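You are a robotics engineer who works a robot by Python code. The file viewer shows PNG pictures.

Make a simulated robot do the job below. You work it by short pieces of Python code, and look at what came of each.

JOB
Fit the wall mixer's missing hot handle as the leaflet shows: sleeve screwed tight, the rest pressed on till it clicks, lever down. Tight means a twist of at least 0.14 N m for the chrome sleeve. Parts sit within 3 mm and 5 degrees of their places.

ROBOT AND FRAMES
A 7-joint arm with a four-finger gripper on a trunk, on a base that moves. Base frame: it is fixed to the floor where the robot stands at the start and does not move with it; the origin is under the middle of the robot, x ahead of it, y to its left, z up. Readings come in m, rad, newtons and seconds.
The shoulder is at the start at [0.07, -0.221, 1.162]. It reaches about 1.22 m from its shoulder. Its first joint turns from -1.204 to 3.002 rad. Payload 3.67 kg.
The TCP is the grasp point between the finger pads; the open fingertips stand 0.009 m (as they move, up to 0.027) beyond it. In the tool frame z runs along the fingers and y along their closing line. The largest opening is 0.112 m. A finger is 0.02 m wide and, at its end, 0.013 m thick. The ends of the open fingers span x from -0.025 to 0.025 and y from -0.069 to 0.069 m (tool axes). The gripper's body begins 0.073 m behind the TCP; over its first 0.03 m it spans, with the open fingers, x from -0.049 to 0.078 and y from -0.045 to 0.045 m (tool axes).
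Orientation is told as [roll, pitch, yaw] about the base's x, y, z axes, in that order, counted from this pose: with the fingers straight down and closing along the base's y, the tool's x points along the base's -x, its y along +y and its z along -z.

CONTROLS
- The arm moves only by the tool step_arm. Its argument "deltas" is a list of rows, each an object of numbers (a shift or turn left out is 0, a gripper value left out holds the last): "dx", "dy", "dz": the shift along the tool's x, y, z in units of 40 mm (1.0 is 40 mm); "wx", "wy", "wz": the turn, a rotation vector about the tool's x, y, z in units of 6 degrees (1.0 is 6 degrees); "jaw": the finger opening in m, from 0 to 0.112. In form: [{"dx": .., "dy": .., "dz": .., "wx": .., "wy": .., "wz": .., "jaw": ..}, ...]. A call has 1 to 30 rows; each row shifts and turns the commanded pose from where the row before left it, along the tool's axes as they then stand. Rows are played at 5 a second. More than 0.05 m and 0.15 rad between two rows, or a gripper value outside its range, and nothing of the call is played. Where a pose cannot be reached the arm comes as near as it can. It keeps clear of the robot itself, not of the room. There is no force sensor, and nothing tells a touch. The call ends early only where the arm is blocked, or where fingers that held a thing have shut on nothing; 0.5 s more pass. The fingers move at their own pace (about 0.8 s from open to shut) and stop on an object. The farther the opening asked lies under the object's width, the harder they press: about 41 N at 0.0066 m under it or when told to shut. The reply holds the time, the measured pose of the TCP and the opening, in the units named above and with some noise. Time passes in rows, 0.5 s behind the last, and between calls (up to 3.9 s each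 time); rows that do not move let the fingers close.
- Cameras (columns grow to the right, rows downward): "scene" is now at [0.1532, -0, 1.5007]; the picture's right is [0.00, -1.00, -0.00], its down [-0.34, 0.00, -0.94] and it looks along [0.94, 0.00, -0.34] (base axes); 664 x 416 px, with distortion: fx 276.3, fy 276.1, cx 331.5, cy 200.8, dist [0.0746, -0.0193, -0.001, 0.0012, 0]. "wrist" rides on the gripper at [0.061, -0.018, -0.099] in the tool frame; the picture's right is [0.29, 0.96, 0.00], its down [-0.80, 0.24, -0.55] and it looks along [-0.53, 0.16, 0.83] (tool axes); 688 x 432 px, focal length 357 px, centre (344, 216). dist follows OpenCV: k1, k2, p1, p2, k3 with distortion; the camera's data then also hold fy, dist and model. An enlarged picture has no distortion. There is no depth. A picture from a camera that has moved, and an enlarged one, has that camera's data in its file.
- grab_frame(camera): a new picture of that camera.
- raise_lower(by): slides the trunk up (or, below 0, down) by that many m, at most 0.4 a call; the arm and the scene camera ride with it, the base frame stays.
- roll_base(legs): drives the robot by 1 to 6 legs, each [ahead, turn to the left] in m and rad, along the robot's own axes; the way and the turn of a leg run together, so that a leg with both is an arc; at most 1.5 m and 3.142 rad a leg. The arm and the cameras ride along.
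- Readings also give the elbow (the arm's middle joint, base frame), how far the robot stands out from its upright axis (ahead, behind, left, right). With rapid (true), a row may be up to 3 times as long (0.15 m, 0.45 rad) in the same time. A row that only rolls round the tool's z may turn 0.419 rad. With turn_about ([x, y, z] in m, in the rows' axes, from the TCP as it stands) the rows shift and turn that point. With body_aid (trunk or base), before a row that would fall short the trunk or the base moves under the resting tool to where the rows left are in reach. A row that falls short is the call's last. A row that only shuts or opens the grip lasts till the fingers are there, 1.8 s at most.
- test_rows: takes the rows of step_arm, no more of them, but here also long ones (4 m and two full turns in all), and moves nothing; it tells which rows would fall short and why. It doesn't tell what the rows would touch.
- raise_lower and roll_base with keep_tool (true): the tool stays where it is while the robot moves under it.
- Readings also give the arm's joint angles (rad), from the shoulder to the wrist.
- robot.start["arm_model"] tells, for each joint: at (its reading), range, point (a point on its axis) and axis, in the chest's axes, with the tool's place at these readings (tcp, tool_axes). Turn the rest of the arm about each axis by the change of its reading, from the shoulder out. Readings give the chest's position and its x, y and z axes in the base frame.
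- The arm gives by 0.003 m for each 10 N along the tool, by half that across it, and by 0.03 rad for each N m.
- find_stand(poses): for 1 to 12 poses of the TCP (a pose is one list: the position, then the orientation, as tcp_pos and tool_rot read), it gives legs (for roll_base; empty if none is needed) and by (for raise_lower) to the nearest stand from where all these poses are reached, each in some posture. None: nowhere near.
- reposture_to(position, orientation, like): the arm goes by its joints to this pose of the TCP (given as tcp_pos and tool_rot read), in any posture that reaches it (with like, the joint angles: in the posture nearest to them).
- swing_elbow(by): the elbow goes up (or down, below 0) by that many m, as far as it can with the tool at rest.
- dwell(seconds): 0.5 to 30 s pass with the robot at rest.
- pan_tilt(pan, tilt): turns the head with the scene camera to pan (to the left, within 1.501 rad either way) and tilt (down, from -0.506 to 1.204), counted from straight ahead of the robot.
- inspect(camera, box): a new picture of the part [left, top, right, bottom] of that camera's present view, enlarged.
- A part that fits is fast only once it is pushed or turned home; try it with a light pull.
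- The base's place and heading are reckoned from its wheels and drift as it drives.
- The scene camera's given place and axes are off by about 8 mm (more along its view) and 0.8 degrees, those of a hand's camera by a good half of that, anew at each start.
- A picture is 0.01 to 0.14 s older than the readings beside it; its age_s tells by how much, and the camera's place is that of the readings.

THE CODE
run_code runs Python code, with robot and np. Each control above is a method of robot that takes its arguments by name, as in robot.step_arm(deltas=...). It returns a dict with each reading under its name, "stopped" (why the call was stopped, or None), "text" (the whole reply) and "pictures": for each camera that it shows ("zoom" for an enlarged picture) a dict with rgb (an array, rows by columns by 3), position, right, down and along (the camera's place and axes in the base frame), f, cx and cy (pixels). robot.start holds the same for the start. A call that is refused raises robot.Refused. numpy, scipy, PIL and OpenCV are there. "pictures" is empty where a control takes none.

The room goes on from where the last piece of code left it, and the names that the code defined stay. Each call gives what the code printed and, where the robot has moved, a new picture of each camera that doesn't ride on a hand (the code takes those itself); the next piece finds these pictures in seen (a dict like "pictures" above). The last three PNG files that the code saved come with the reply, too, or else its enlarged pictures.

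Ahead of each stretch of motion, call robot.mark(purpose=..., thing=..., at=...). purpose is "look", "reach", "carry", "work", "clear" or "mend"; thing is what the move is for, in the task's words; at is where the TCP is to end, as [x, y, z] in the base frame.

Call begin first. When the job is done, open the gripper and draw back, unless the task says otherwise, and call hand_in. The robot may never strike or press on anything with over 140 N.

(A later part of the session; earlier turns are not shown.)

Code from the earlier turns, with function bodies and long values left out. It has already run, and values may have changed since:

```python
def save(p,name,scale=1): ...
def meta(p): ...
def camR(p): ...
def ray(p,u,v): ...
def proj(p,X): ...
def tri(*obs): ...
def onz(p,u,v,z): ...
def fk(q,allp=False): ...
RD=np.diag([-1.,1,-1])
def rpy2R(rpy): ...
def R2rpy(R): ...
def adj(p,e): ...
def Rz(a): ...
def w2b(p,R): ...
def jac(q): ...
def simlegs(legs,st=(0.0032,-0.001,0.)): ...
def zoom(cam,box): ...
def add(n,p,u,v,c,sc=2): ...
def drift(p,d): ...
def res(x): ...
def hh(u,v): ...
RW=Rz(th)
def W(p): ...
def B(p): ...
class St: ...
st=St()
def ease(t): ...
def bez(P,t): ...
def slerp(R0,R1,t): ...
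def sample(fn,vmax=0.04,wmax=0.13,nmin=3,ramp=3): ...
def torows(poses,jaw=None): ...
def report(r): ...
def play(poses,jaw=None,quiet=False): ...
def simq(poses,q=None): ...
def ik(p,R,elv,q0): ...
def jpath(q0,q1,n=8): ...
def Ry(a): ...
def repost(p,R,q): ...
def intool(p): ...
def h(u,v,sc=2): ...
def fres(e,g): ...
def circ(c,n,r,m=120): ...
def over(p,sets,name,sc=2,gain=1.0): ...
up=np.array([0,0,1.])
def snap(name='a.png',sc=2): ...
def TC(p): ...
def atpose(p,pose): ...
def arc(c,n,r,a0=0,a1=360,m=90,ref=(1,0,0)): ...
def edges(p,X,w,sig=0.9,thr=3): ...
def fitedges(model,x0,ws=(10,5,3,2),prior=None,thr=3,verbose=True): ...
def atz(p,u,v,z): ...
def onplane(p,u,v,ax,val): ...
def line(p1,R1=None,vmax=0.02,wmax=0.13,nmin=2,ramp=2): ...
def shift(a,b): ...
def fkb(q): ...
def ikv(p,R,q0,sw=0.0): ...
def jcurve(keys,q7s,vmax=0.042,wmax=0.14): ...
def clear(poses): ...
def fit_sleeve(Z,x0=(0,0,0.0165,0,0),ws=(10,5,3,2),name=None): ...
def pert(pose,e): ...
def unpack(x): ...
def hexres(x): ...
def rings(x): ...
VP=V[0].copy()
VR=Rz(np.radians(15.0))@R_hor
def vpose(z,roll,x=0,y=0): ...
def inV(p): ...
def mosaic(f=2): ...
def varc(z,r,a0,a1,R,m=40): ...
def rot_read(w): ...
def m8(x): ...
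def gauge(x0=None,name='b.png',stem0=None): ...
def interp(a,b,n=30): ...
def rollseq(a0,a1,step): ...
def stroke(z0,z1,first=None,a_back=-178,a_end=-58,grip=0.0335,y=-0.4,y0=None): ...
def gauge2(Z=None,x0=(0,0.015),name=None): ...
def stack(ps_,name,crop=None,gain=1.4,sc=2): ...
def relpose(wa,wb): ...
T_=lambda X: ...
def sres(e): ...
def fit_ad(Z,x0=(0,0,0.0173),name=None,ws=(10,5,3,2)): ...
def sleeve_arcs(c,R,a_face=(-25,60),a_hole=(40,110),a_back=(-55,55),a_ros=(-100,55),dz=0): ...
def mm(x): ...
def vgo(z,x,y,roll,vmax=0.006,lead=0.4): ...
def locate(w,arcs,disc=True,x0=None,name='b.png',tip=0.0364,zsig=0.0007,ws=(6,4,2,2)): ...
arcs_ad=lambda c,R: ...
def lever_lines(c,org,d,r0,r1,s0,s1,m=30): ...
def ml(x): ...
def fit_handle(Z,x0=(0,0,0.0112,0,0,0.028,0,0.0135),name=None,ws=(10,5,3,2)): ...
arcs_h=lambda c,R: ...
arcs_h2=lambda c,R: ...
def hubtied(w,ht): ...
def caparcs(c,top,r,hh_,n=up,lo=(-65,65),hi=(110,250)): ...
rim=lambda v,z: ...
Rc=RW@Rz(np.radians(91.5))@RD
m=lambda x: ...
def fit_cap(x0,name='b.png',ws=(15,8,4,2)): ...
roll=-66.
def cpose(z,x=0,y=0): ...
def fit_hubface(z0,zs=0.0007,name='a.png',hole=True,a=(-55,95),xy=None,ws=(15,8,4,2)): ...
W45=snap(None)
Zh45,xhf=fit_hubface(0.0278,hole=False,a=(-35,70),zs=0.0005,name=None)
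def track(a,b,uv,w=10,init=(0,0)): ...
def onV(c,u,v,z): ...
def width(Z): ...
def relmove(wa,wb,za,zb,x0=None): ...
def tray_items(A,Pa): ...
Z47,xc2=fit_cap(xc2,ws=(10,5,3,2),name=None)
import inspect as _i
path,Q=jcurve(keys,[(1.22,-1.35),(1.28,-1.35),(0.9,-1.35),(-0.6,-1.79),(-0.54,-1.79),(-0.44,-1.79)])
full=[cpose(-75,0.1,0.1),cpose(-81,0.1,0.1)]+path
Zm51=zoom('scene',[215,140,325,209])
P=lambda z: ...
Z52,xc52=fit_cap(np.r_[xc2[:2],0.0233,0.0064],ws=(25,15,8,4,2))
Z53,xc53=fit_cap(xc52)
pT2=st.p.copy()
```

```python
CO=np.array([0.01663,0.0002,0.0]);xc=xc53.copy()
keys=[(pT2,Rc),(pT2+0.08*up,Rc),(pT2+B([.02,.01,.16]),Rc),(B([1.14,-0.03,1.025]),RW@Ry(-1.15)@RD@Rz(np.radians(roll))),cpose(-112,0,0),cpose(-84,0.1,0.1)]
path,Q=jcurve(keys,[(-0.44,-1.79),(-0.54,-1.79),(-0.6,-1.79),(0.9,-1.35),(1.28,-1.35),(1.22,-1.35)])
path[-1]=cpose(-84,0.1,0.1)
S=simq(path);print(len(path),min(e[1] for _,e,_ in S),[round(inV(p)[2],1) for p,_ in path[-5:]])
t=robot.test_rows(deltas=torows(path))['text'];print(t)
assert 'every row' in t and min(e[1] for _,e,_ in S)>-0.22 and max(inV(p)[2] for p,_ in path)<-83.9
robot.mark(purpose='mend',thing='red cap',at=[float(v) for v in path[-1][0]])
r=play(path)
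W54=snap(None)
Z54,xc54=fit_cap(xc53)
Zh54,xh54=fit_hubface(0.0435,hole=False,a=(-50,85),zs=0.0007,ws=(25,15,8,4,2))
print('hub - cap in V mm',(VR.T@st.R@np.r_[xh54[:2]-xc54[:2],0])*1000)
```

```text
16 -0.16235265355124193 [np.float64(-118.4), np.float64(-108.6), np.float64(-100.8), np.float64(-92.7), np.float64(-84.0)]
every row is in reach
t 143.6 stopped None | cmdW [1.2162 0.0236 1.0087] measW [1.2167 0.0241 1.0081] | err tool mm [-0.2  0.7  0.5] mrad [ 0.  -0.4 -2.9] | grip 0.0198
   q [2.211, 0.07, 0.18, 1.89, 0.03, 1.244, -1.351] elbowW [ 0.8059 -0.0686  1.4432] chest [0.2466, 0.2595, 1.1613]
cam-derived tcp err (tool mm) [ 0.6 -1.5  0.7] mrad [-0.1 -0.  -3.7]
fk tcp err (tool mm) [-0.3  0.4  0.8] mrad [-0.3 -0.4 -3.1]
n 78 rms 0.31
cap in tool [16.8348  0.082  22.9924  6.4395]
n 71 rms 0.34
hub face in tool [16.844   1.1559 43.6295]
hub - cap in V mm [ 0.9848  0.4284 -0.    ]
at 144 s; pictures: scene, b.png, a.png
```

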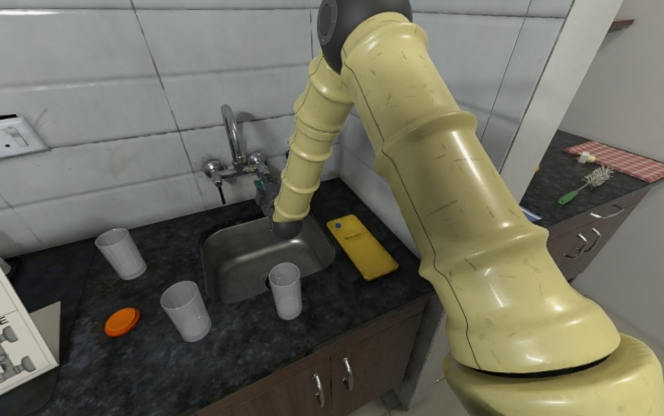

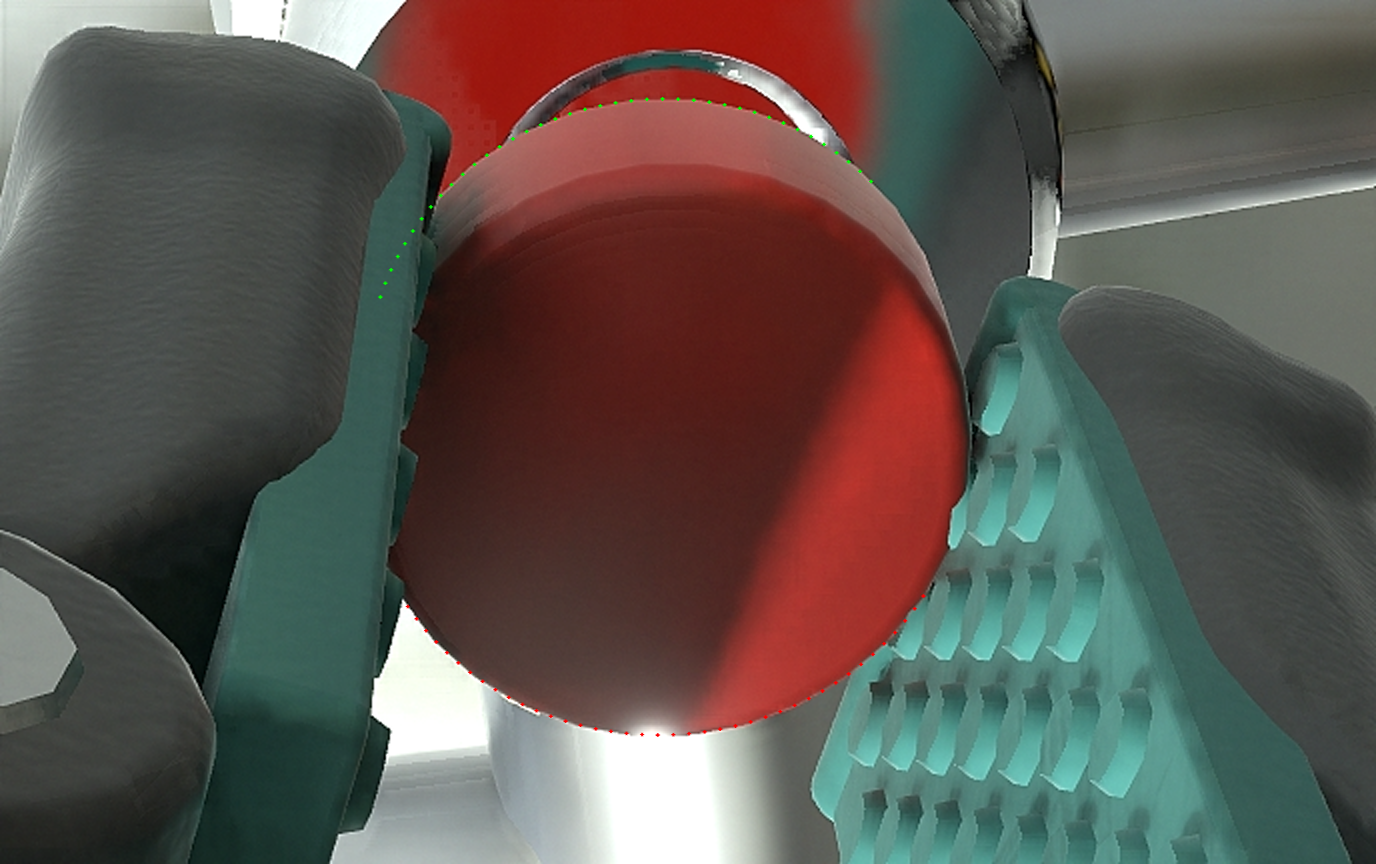

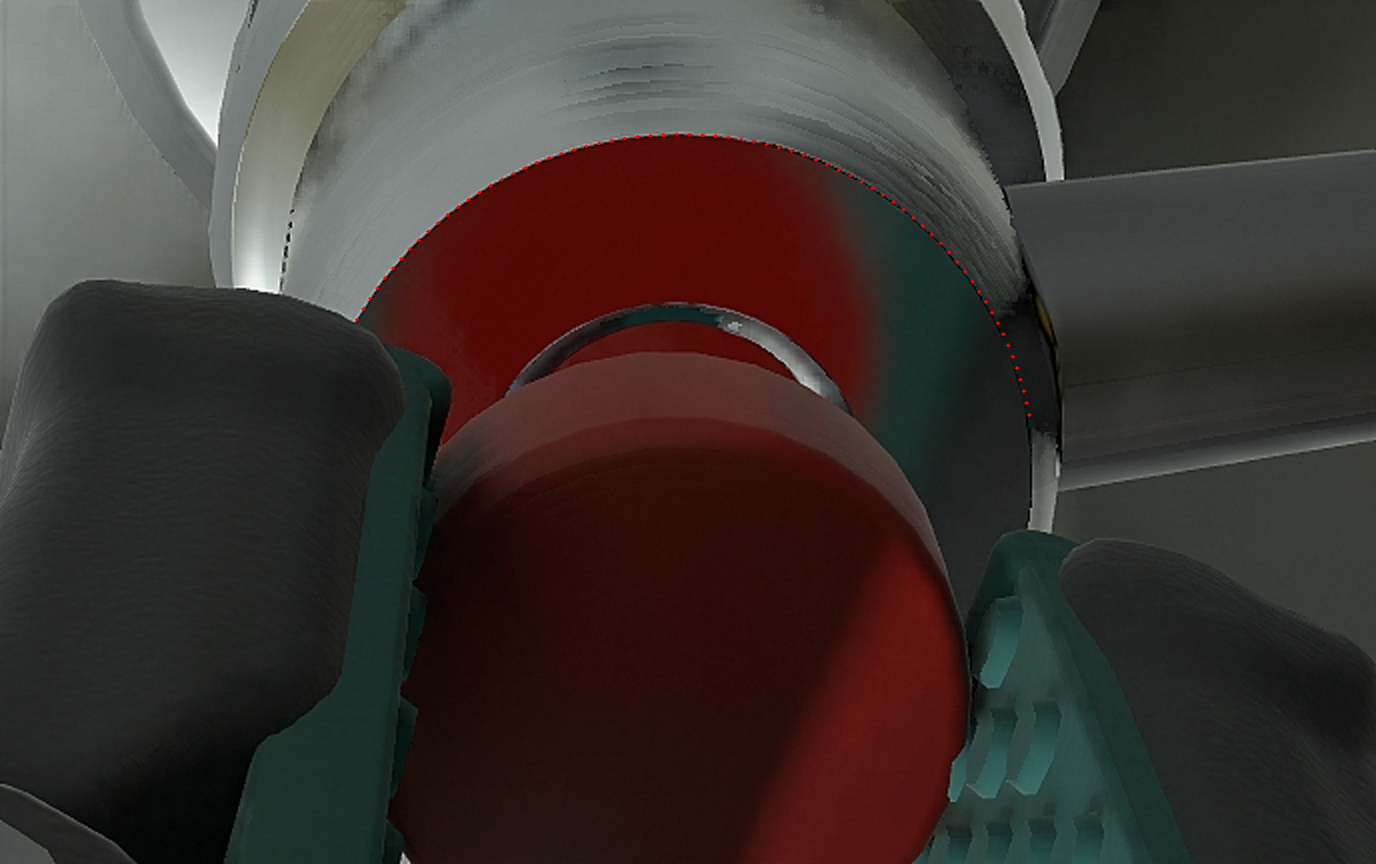

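```python
cx_,cy_=0.8,0.4
robot.mark(purpose='work',thing='red cap',at=[float(v) for v in cpose(-69.7,cx_,cy_)[0]])
r=play([cpose(z,cx_,cy_) for z in (-80.5,-77,-74.8,-72.8,-70.5,-67.5,-64.5,-62.7)])
W55=snap(None)
Zh55,xh55=fit_hubface(0.030,hole=False,a=(-35,70),zs=0.0007,name='c.png')
relmove(W45,W55,Zh45,Zh55,x0=[-0.0005,0,-0.002])
Z55,xc55=fit_cap(xc53)
stack([Zh45,Zh55],'a.png',(0,100,688,330))
```

```text
t 145.4 stopped None | cmdW [1.2375 0.0241 1.008 ] measW [1.232  0.0241 1.0068] | err tool mm [ 0.4  1.1 -5.5] mrad [-3.3  3.3 -4.9] | grip 0.0198
   q [2.194, 0.073, 0.187, 1.847, 0.033, 1.215, -1.361] elbowW [ 0.8108 -0.0689  1.4353] chest [0.2451, 0.2597, 1.1627]
cam-derived tcp err (tool mm) [-1.7 -1.1 -4.7] mrad [-2.   2.8 -5. ]
fk tcp err (tool mm) [-1.3 -0.1 -5.4] mrad [-0.7  3.5 -3.5]
n 70 rms 0.37
hub face in tool [16.7331  0.1341 30.1032]
tool move [-0.6   0.2  -0.84 -2.28 -6.13 -3.  ] cap move mm [-0.77  0.21 -0.74] rms 0.56
n 78 rms 0.27
cap in tool [16.8319  0.0905 23.0245  6.4487]
at 145 s; pictures: scene, c.png, b.png, a.png
```

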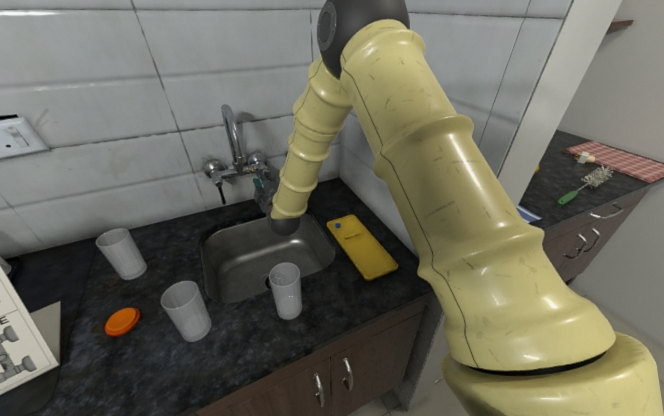

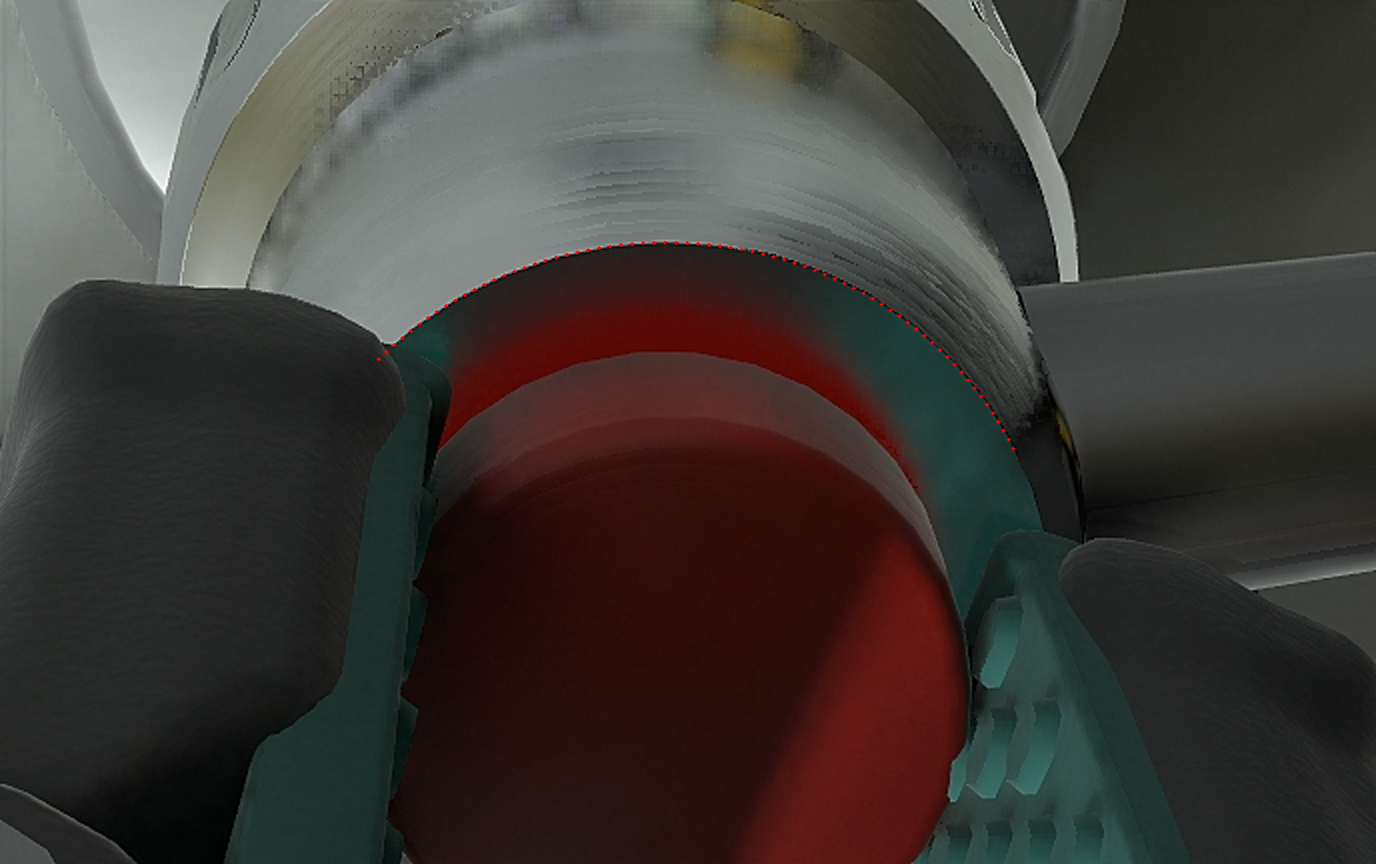

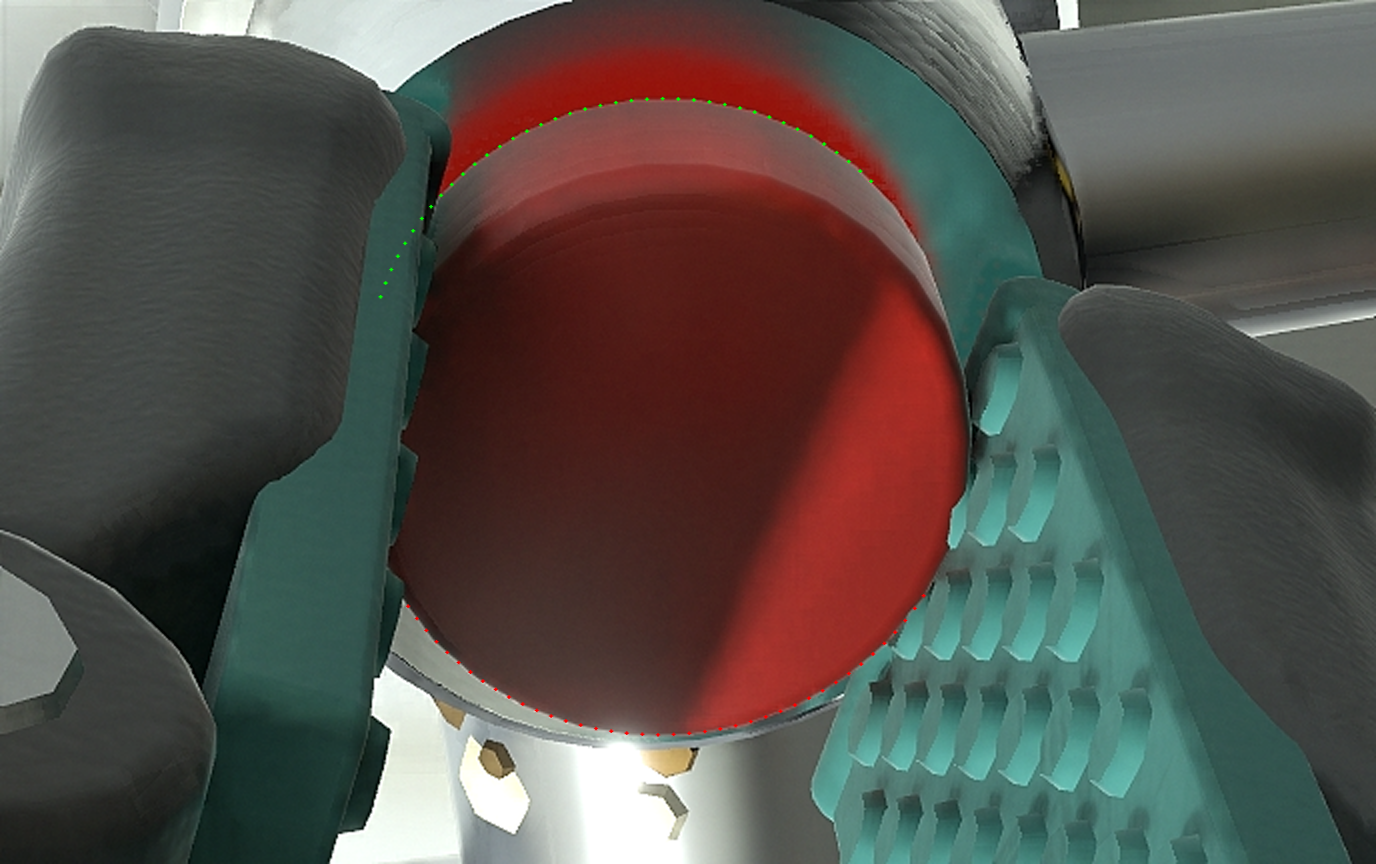

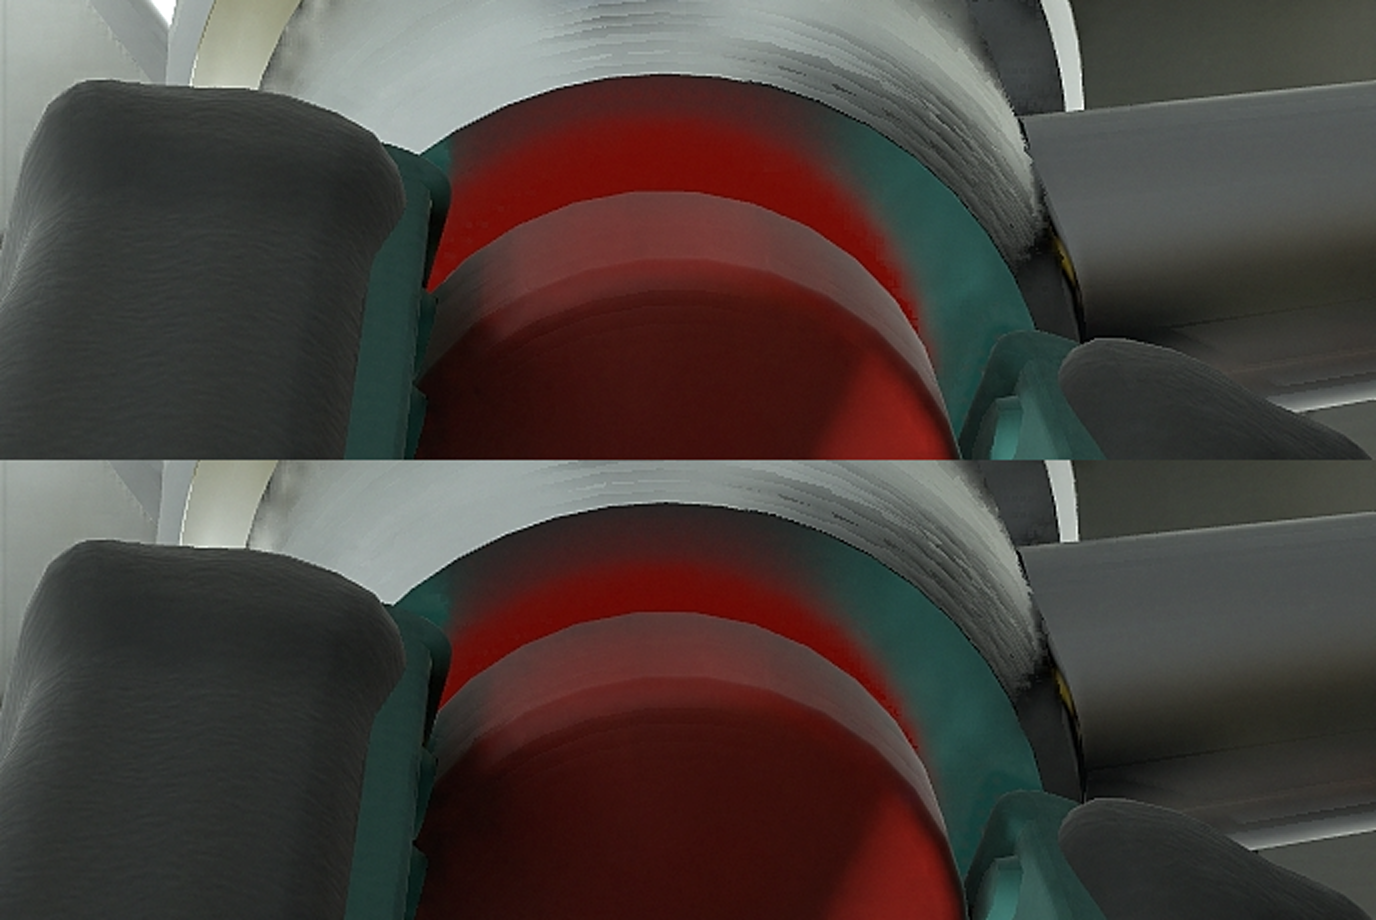

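```python
robot.mark(purpose='work',thing='red cap',at=[float(v) for v in cpose(-70.3,cx_,cy_)[0]])
r=play([cpose(z,cx_,cy_) for z in (-65,-67.5,-69.2,-70.3)])
W56=snap(None)
Zh56,xh56=fit_hubface(0.030,hole=False,a=(-35,70),zs=0.0007,name=None)
relmove(W55,W56,Zh55,Zh56,x0=[0,0,-0.0007])
Z56,xc56=fit_cap(xc53)
stack([Zh55,Zh56],'a.png',(0,100,688,330))
```

```text
t 146.4 stopped None | cmdW [1.2299 0.024  1.008 ] measW [1.2318 0.0239 1.0069] | err tool mm [0.5 0.9 1.9] mrad [-2.8 -2.2 -3.9] | grip 0.0198
   q [2.199, 0.075, 0.185, 1.854, 0.024, 1.216, -1.356] elbowW [ 0.8118 -0.0688  1.4384] chest [0.2474, 0.2597, 1.1617]
cam-derived tcp err (tool mm) [ 0.4 -0.5  2.7] mrad [-4.2 -2.  -3.4]
fk tcp err (tool mm) [-0.5  0.4  2. ] mrad [-4.4 -2.4 -2.2]
n 69 rms 0.35
hub face in tool [16.7388  0.1309 29.9911]
tool move [ 0.09 -0.09 -0.07 -1.76 -5.09  0.54] cap move mm [-0.05 -0.03  0.02] rms 0.53
n 78 rms 0.28
cap in tool [16.8428  0.0891 22.9993  6.4355]
at 146 s; pictures: scene, b.png, a.png
```

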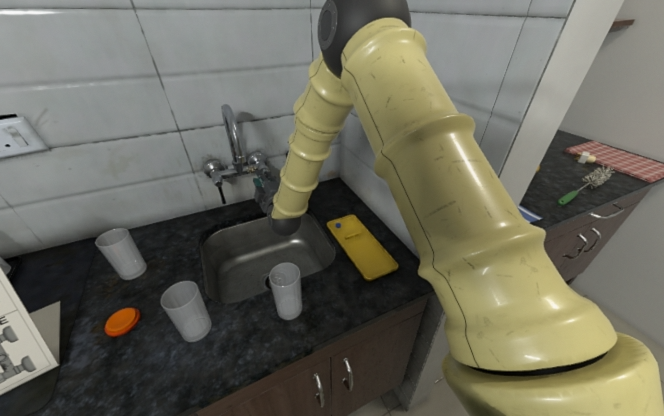

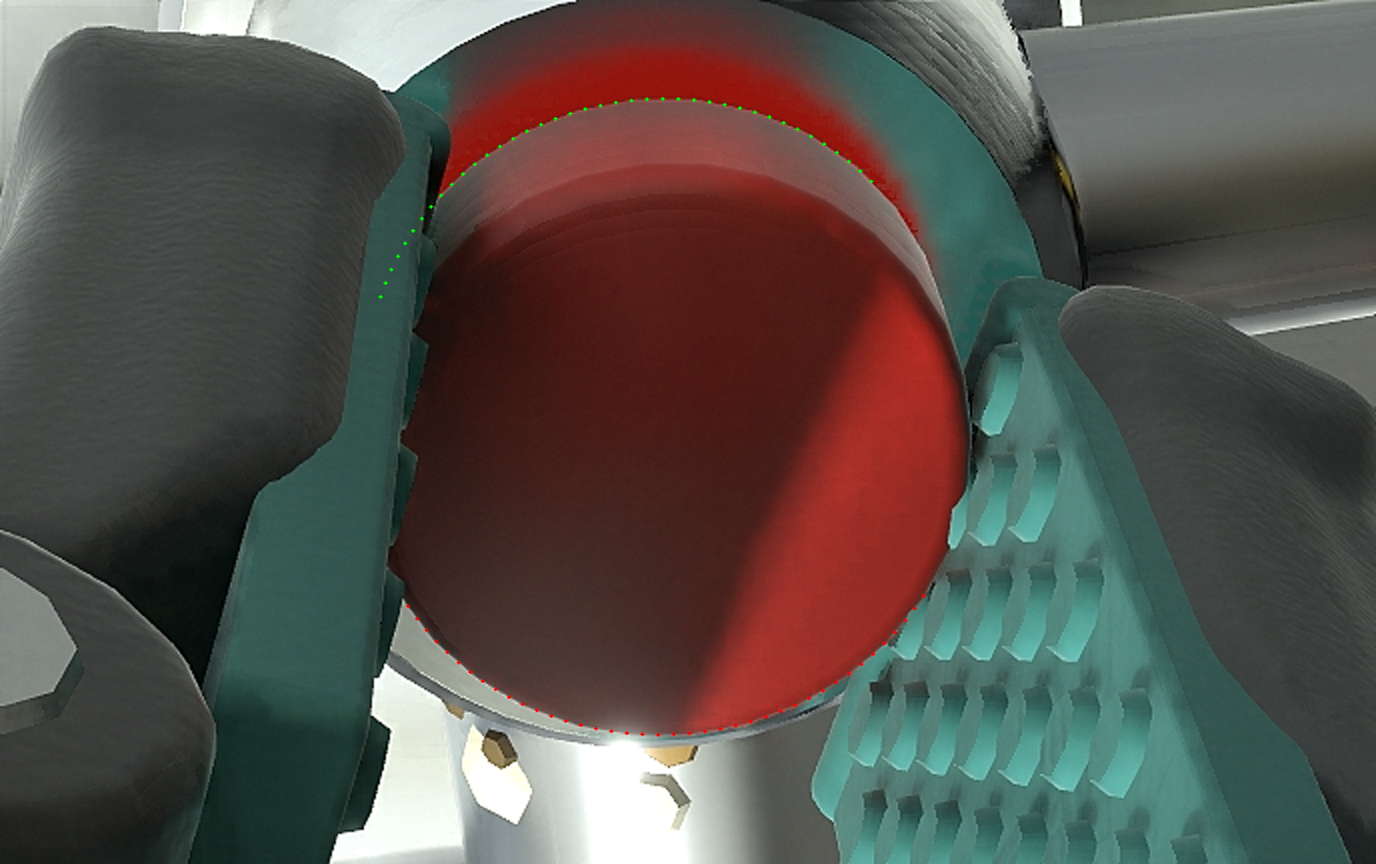

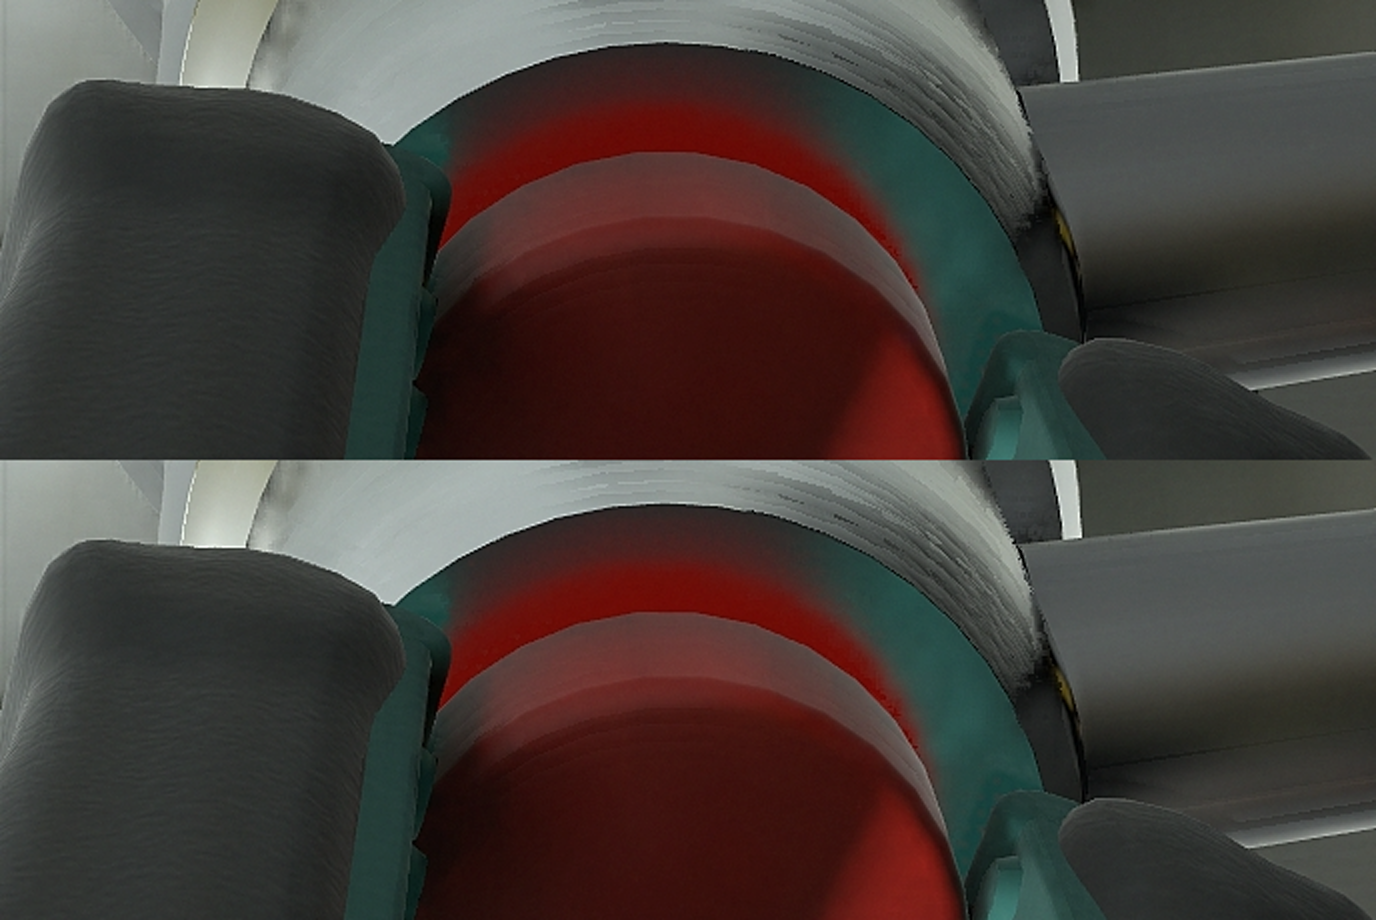

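```python
pE,RE=B([1.135,-0.055,1.02]),RW@Ry(-1.25)@RD@Rz(np.radians(roll))
keys=[cpose(-82,cx_,cy_),cpose(-120,0,0),(pE,RE)]
path,Q=jcurve(keys,[(1.22,-1.35),(1.28,-1.35),(1.0,-1.35)],vmax=0.03)
path[-1]=(pE,RE)
pre=[cpose(-68.7,1.4,0.3),cpose(-68.7,1.4,0.3),cpose(-73,1.2,0.3),cpose(-81,cx_,cy_)]
full=pre+path;jw=[None,0.034,None,0.07]+[None]*len(path)
clear(full[3:]);S=simq(full);print(min(e[1] for _,e,_ in S))
t=robot.test_rows(deltas=torows(full,jw))['text'];print(t)
assert 'every row' in t and min(e[1] for _,e,_ in S)>-0.22
robot.mark(purpose='clear',thing='red cap',at=[float(v) for v in pE])
r=play(full,jaw=jw)
W57=snap('a.png')
Zm57=zoom('scene',[215,140,325,209]);save(Zm57,'b.png',2)
Zt57=zoom('scene',[310,210,420,282]);save(Zt57,'c.png',2)
```

```text
tcp [1.219 0.024 1.008] z [ 1.    0.01 -0.  ] glass: wr 0.104 body 0.208 cam 0.228 | spout: body 0.131 cam 0.175 | wall: cam 0.289 wr 0.356
tcp [1.212 0.023 1.008] z [ 1.    0.01 -0.  ] glass: wr 0.098 body 0.201 cam 0.222 | spout: body 0.135 cam 0.178 | wall: cam 0.288 wr 0.355
tcp [1.198 0.017 1.01 ] z [ 1.    0.01 -0.02] glass: wr 0.093 body 0.190 cam 0.214 | spout: body 0.142 cam 0.186 | wall: cam 0.282 wr 0.349
tcp [1.181 0.    1.013] z [ 1.    0.01 -0.09] glass: wr 0.098 body 0.182 cam 0.210 | spout: body 0.154 cam 0.200 | wall: cam 0.266 wr 0.332
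tcp [ 1.165 -0.02   1.016] z [ 0.99  0.01 -0.17] glass: wr 0.116 body 0.180 cam 0.213 | spout: body 0.168 cam 0.218 | wall: cam 0.245 wr 0.312
tcp [ 1.149 -0.039  1.019] z [ 0.97  0.   -0.25] glass: wr 0.136 body 0.182 cam 0.218 | spout: body 0.184 cam 0.235 | wall: cam 0.227 wr 0.294
tcp [ 1.139 -0.05   1.02 ] z [ 0.96  0.   -0.3 ] glass: wr 0.149 body 0.184 cam 0.222 | spout: body 0.195 cam 0.247 | wall: cam 0.216 wr 0.283
tcp [ 1.135 -0.055  1.02 ] z [ 0.95 -0.   -0.32] glass: wr 0.155 body 0.185 cam 0.224 | spout: body 0.200 cam 0.252 | wall: cam 0.211 wr 0.279
-0.12801829316758168
every row is in reach
t 149.3 stopped None | cmdW [ 1.135 -0.055  1.02 ] measW [ 1.1349 -0.0544  1.0202] | err tool mm [-0.7  0.1 -0.1] mrad [-0.8 -5.3 -5.4] | grip 0.0696
   q [2.428, 0.183, 0.086, 2.105, -0.01, 0.918, -1.356] elbowW [ 0.7289 -0.1273  1.5246] chest [0.2457, 0.2602, 1.1619]
cam-derived tcp err (tool mm) [-0.7 -2.5  0.9] mrad [-1.3 -5.2 -5.1]
fk tcp err (tool mm) [-1.9 -0.2 -0.3] mrad [-0.9 -6.1 -4.2]
at 149 s; pictures: scene, a.png, b.png, c.png
```

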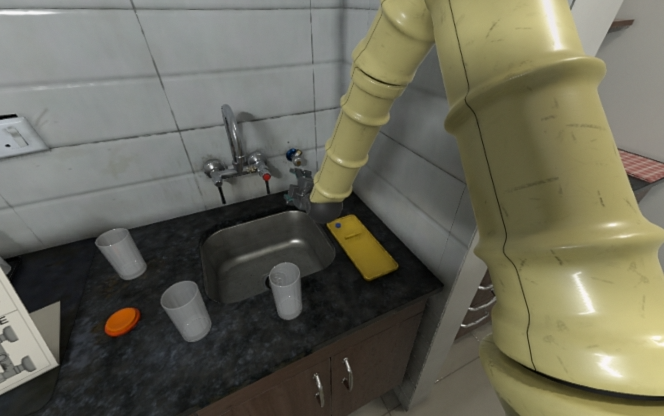

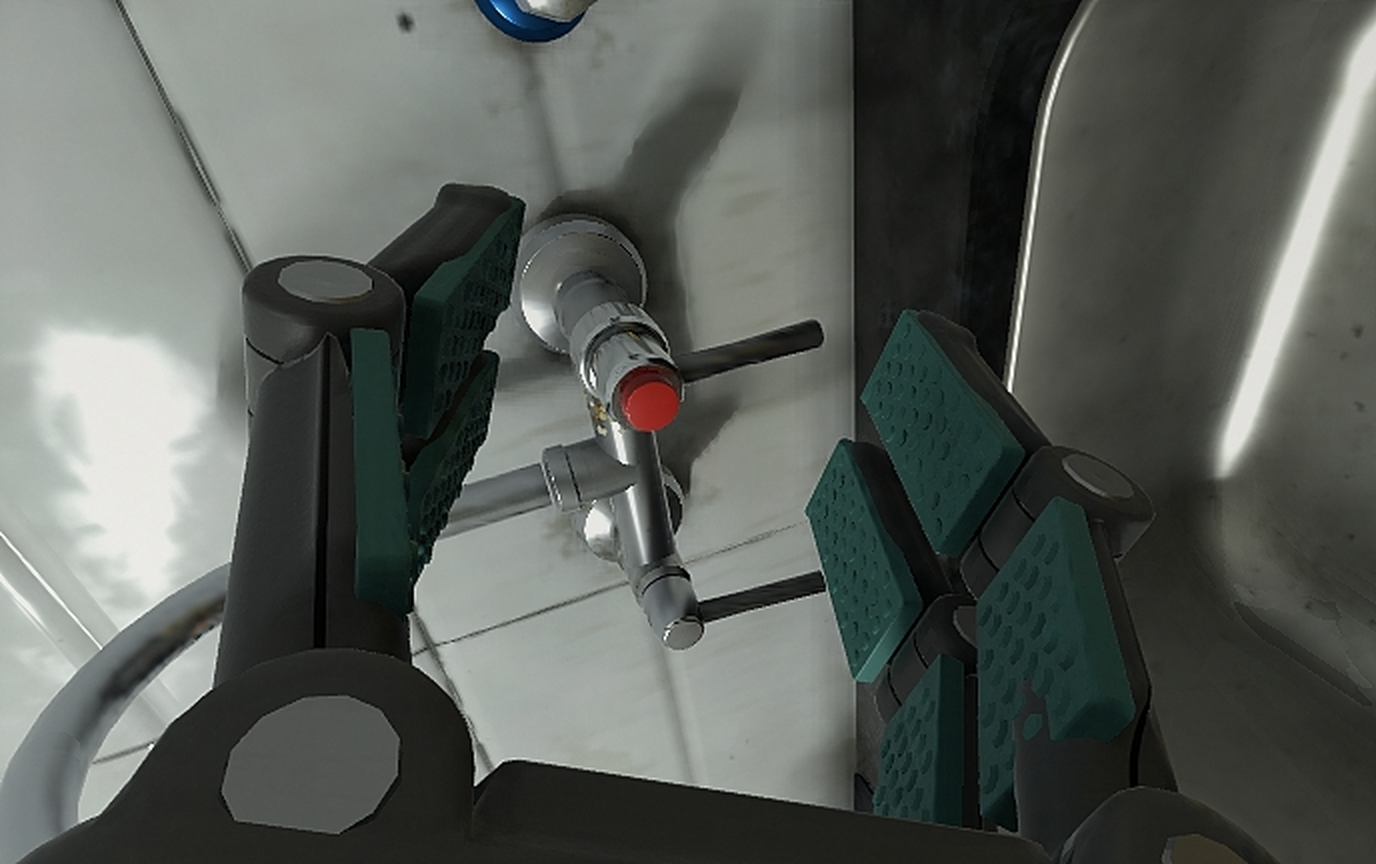

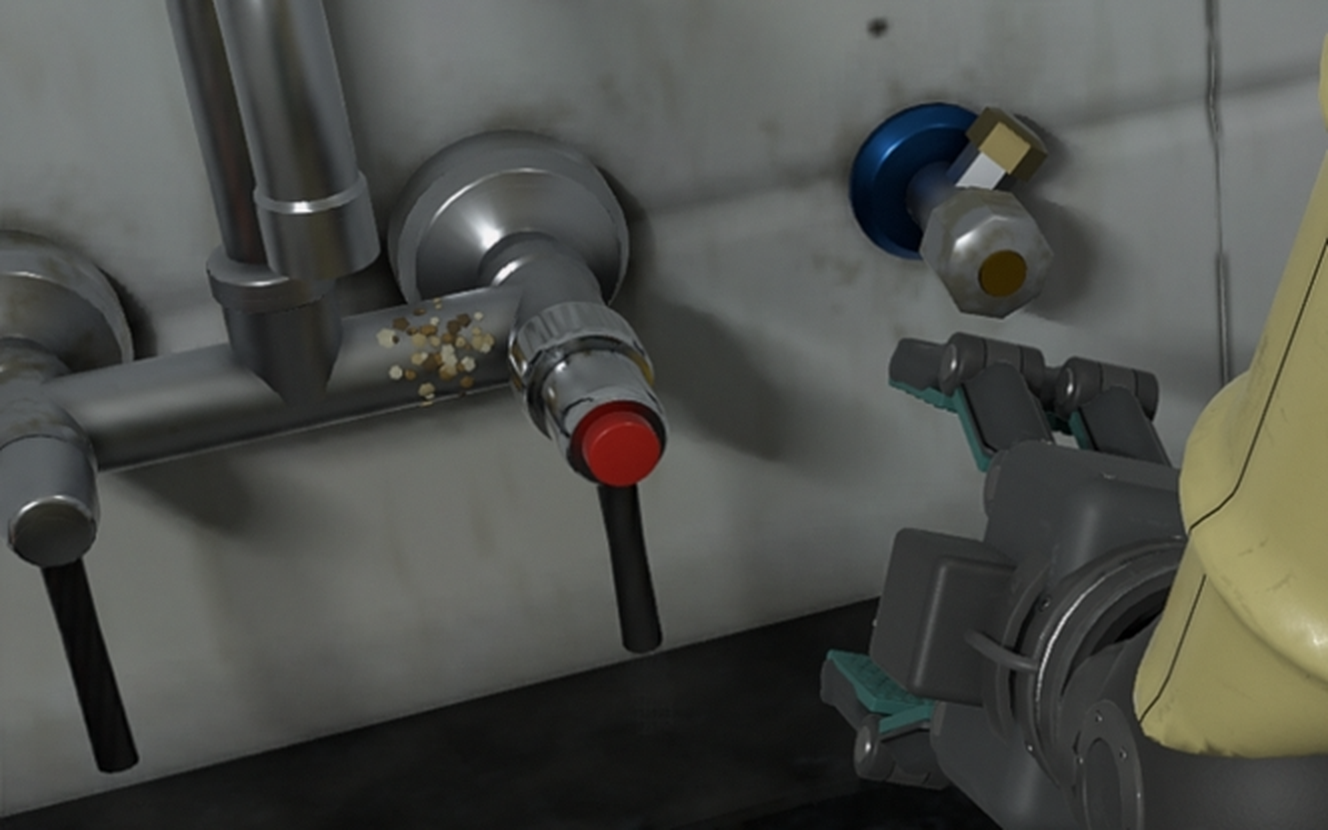

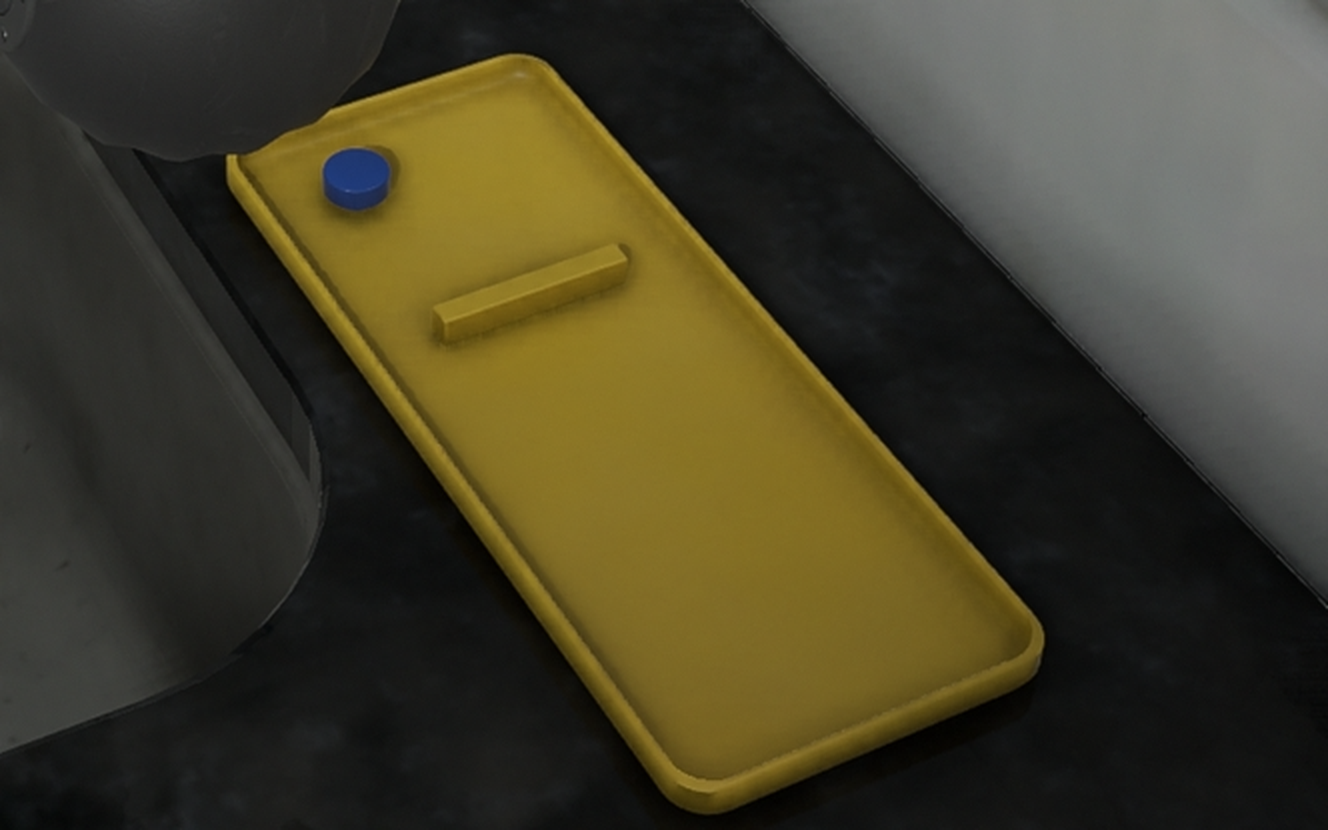

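```python
Zf=zoom('wrist',[270,135,420,229]);save(Zf,'a.png',2)
# lever direction: back-project its root and tip from the scene close-up onto the lever's plane
def onplane(c,uv,val):
    d=camR(c)@np.array([(uv[0]-c['cx'])/c['f'],(uv[1]-c['cy'])/c['f'],1]);o=np.array(c['position']);n=VR[:,2]
    return inV(o+d*((VP+n*val/1000-o)@n)/(d@n))
a_,b_=onplane(Zm57,(619/2,495/2),-27),onplane(Zm57,(641.5/2,635/2),-27)
print('scene: lever off down, deg',np.degrees(np.arctan2(*(b_-a_)[[1,0]])))
cw_=atpose(W57,pert(W57['cmd'],np.r_[0,0,0,rot_read(W57)]))
a_,b_=onplane(cw_,(690/2,367.5/2),-27),onplane(cw_,(812/2,334/2),-27)
print('wrist: lever off down, deg',np.degrees(np.arctan2(*(b_-a_)[[1,0]])))
print('cap top in V',onplane(cw_,(652.5/2,405.5/2),-47),'hand to cap m',np.linalg.norm(st.p-(VP+VR@[0,0,-0.047])))
```

```text
scene: lever off down, deg -0.07625721666936221
wrist: lever off down, deg 0.343249933244504
cap top in V [  0.9354  -0.3757 -47.    ] hand to cap m 0.13568814855239553
at 149 s; pictures: a.png
```

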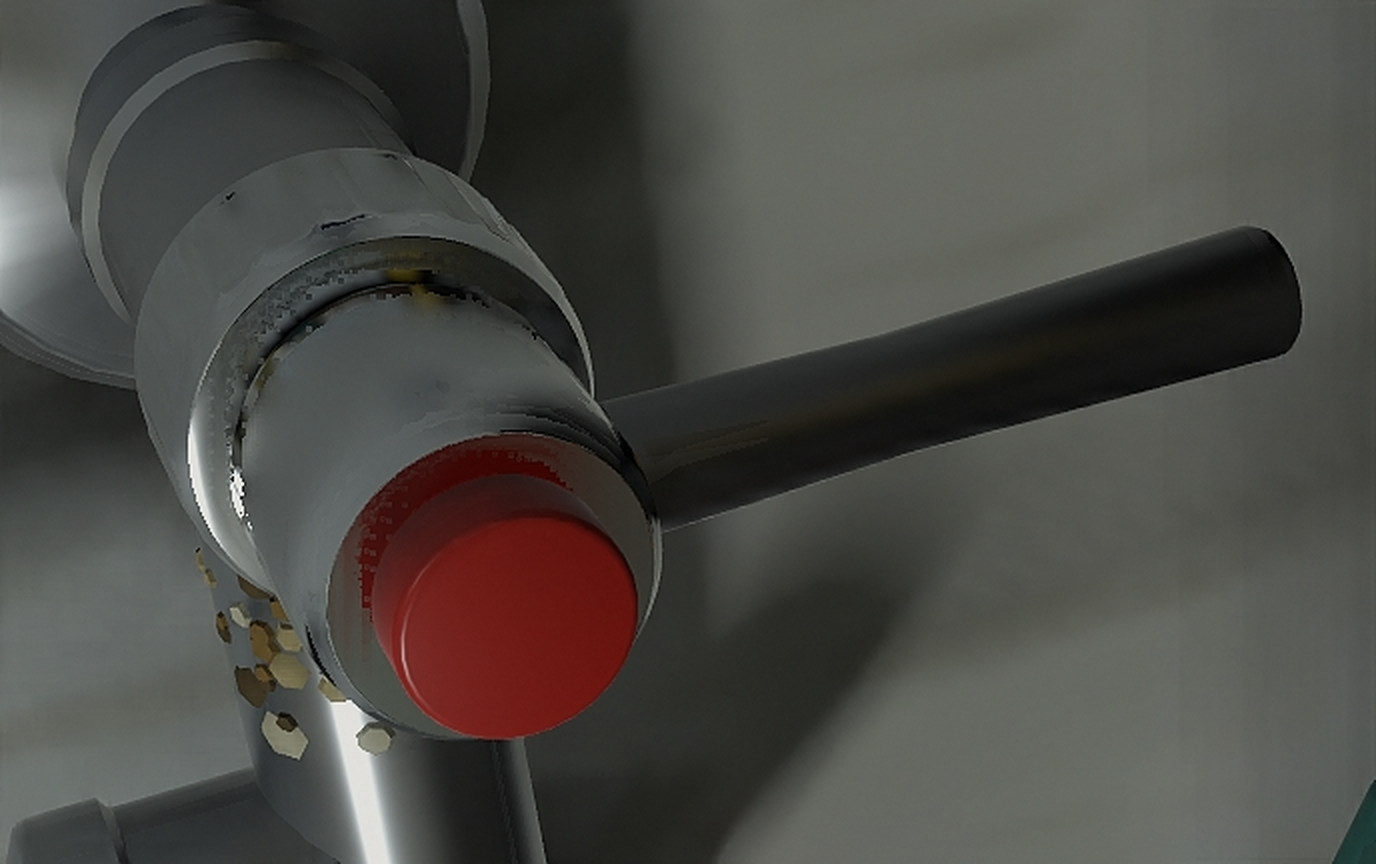

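Request:
hand_in()

```text
Handed in.
```

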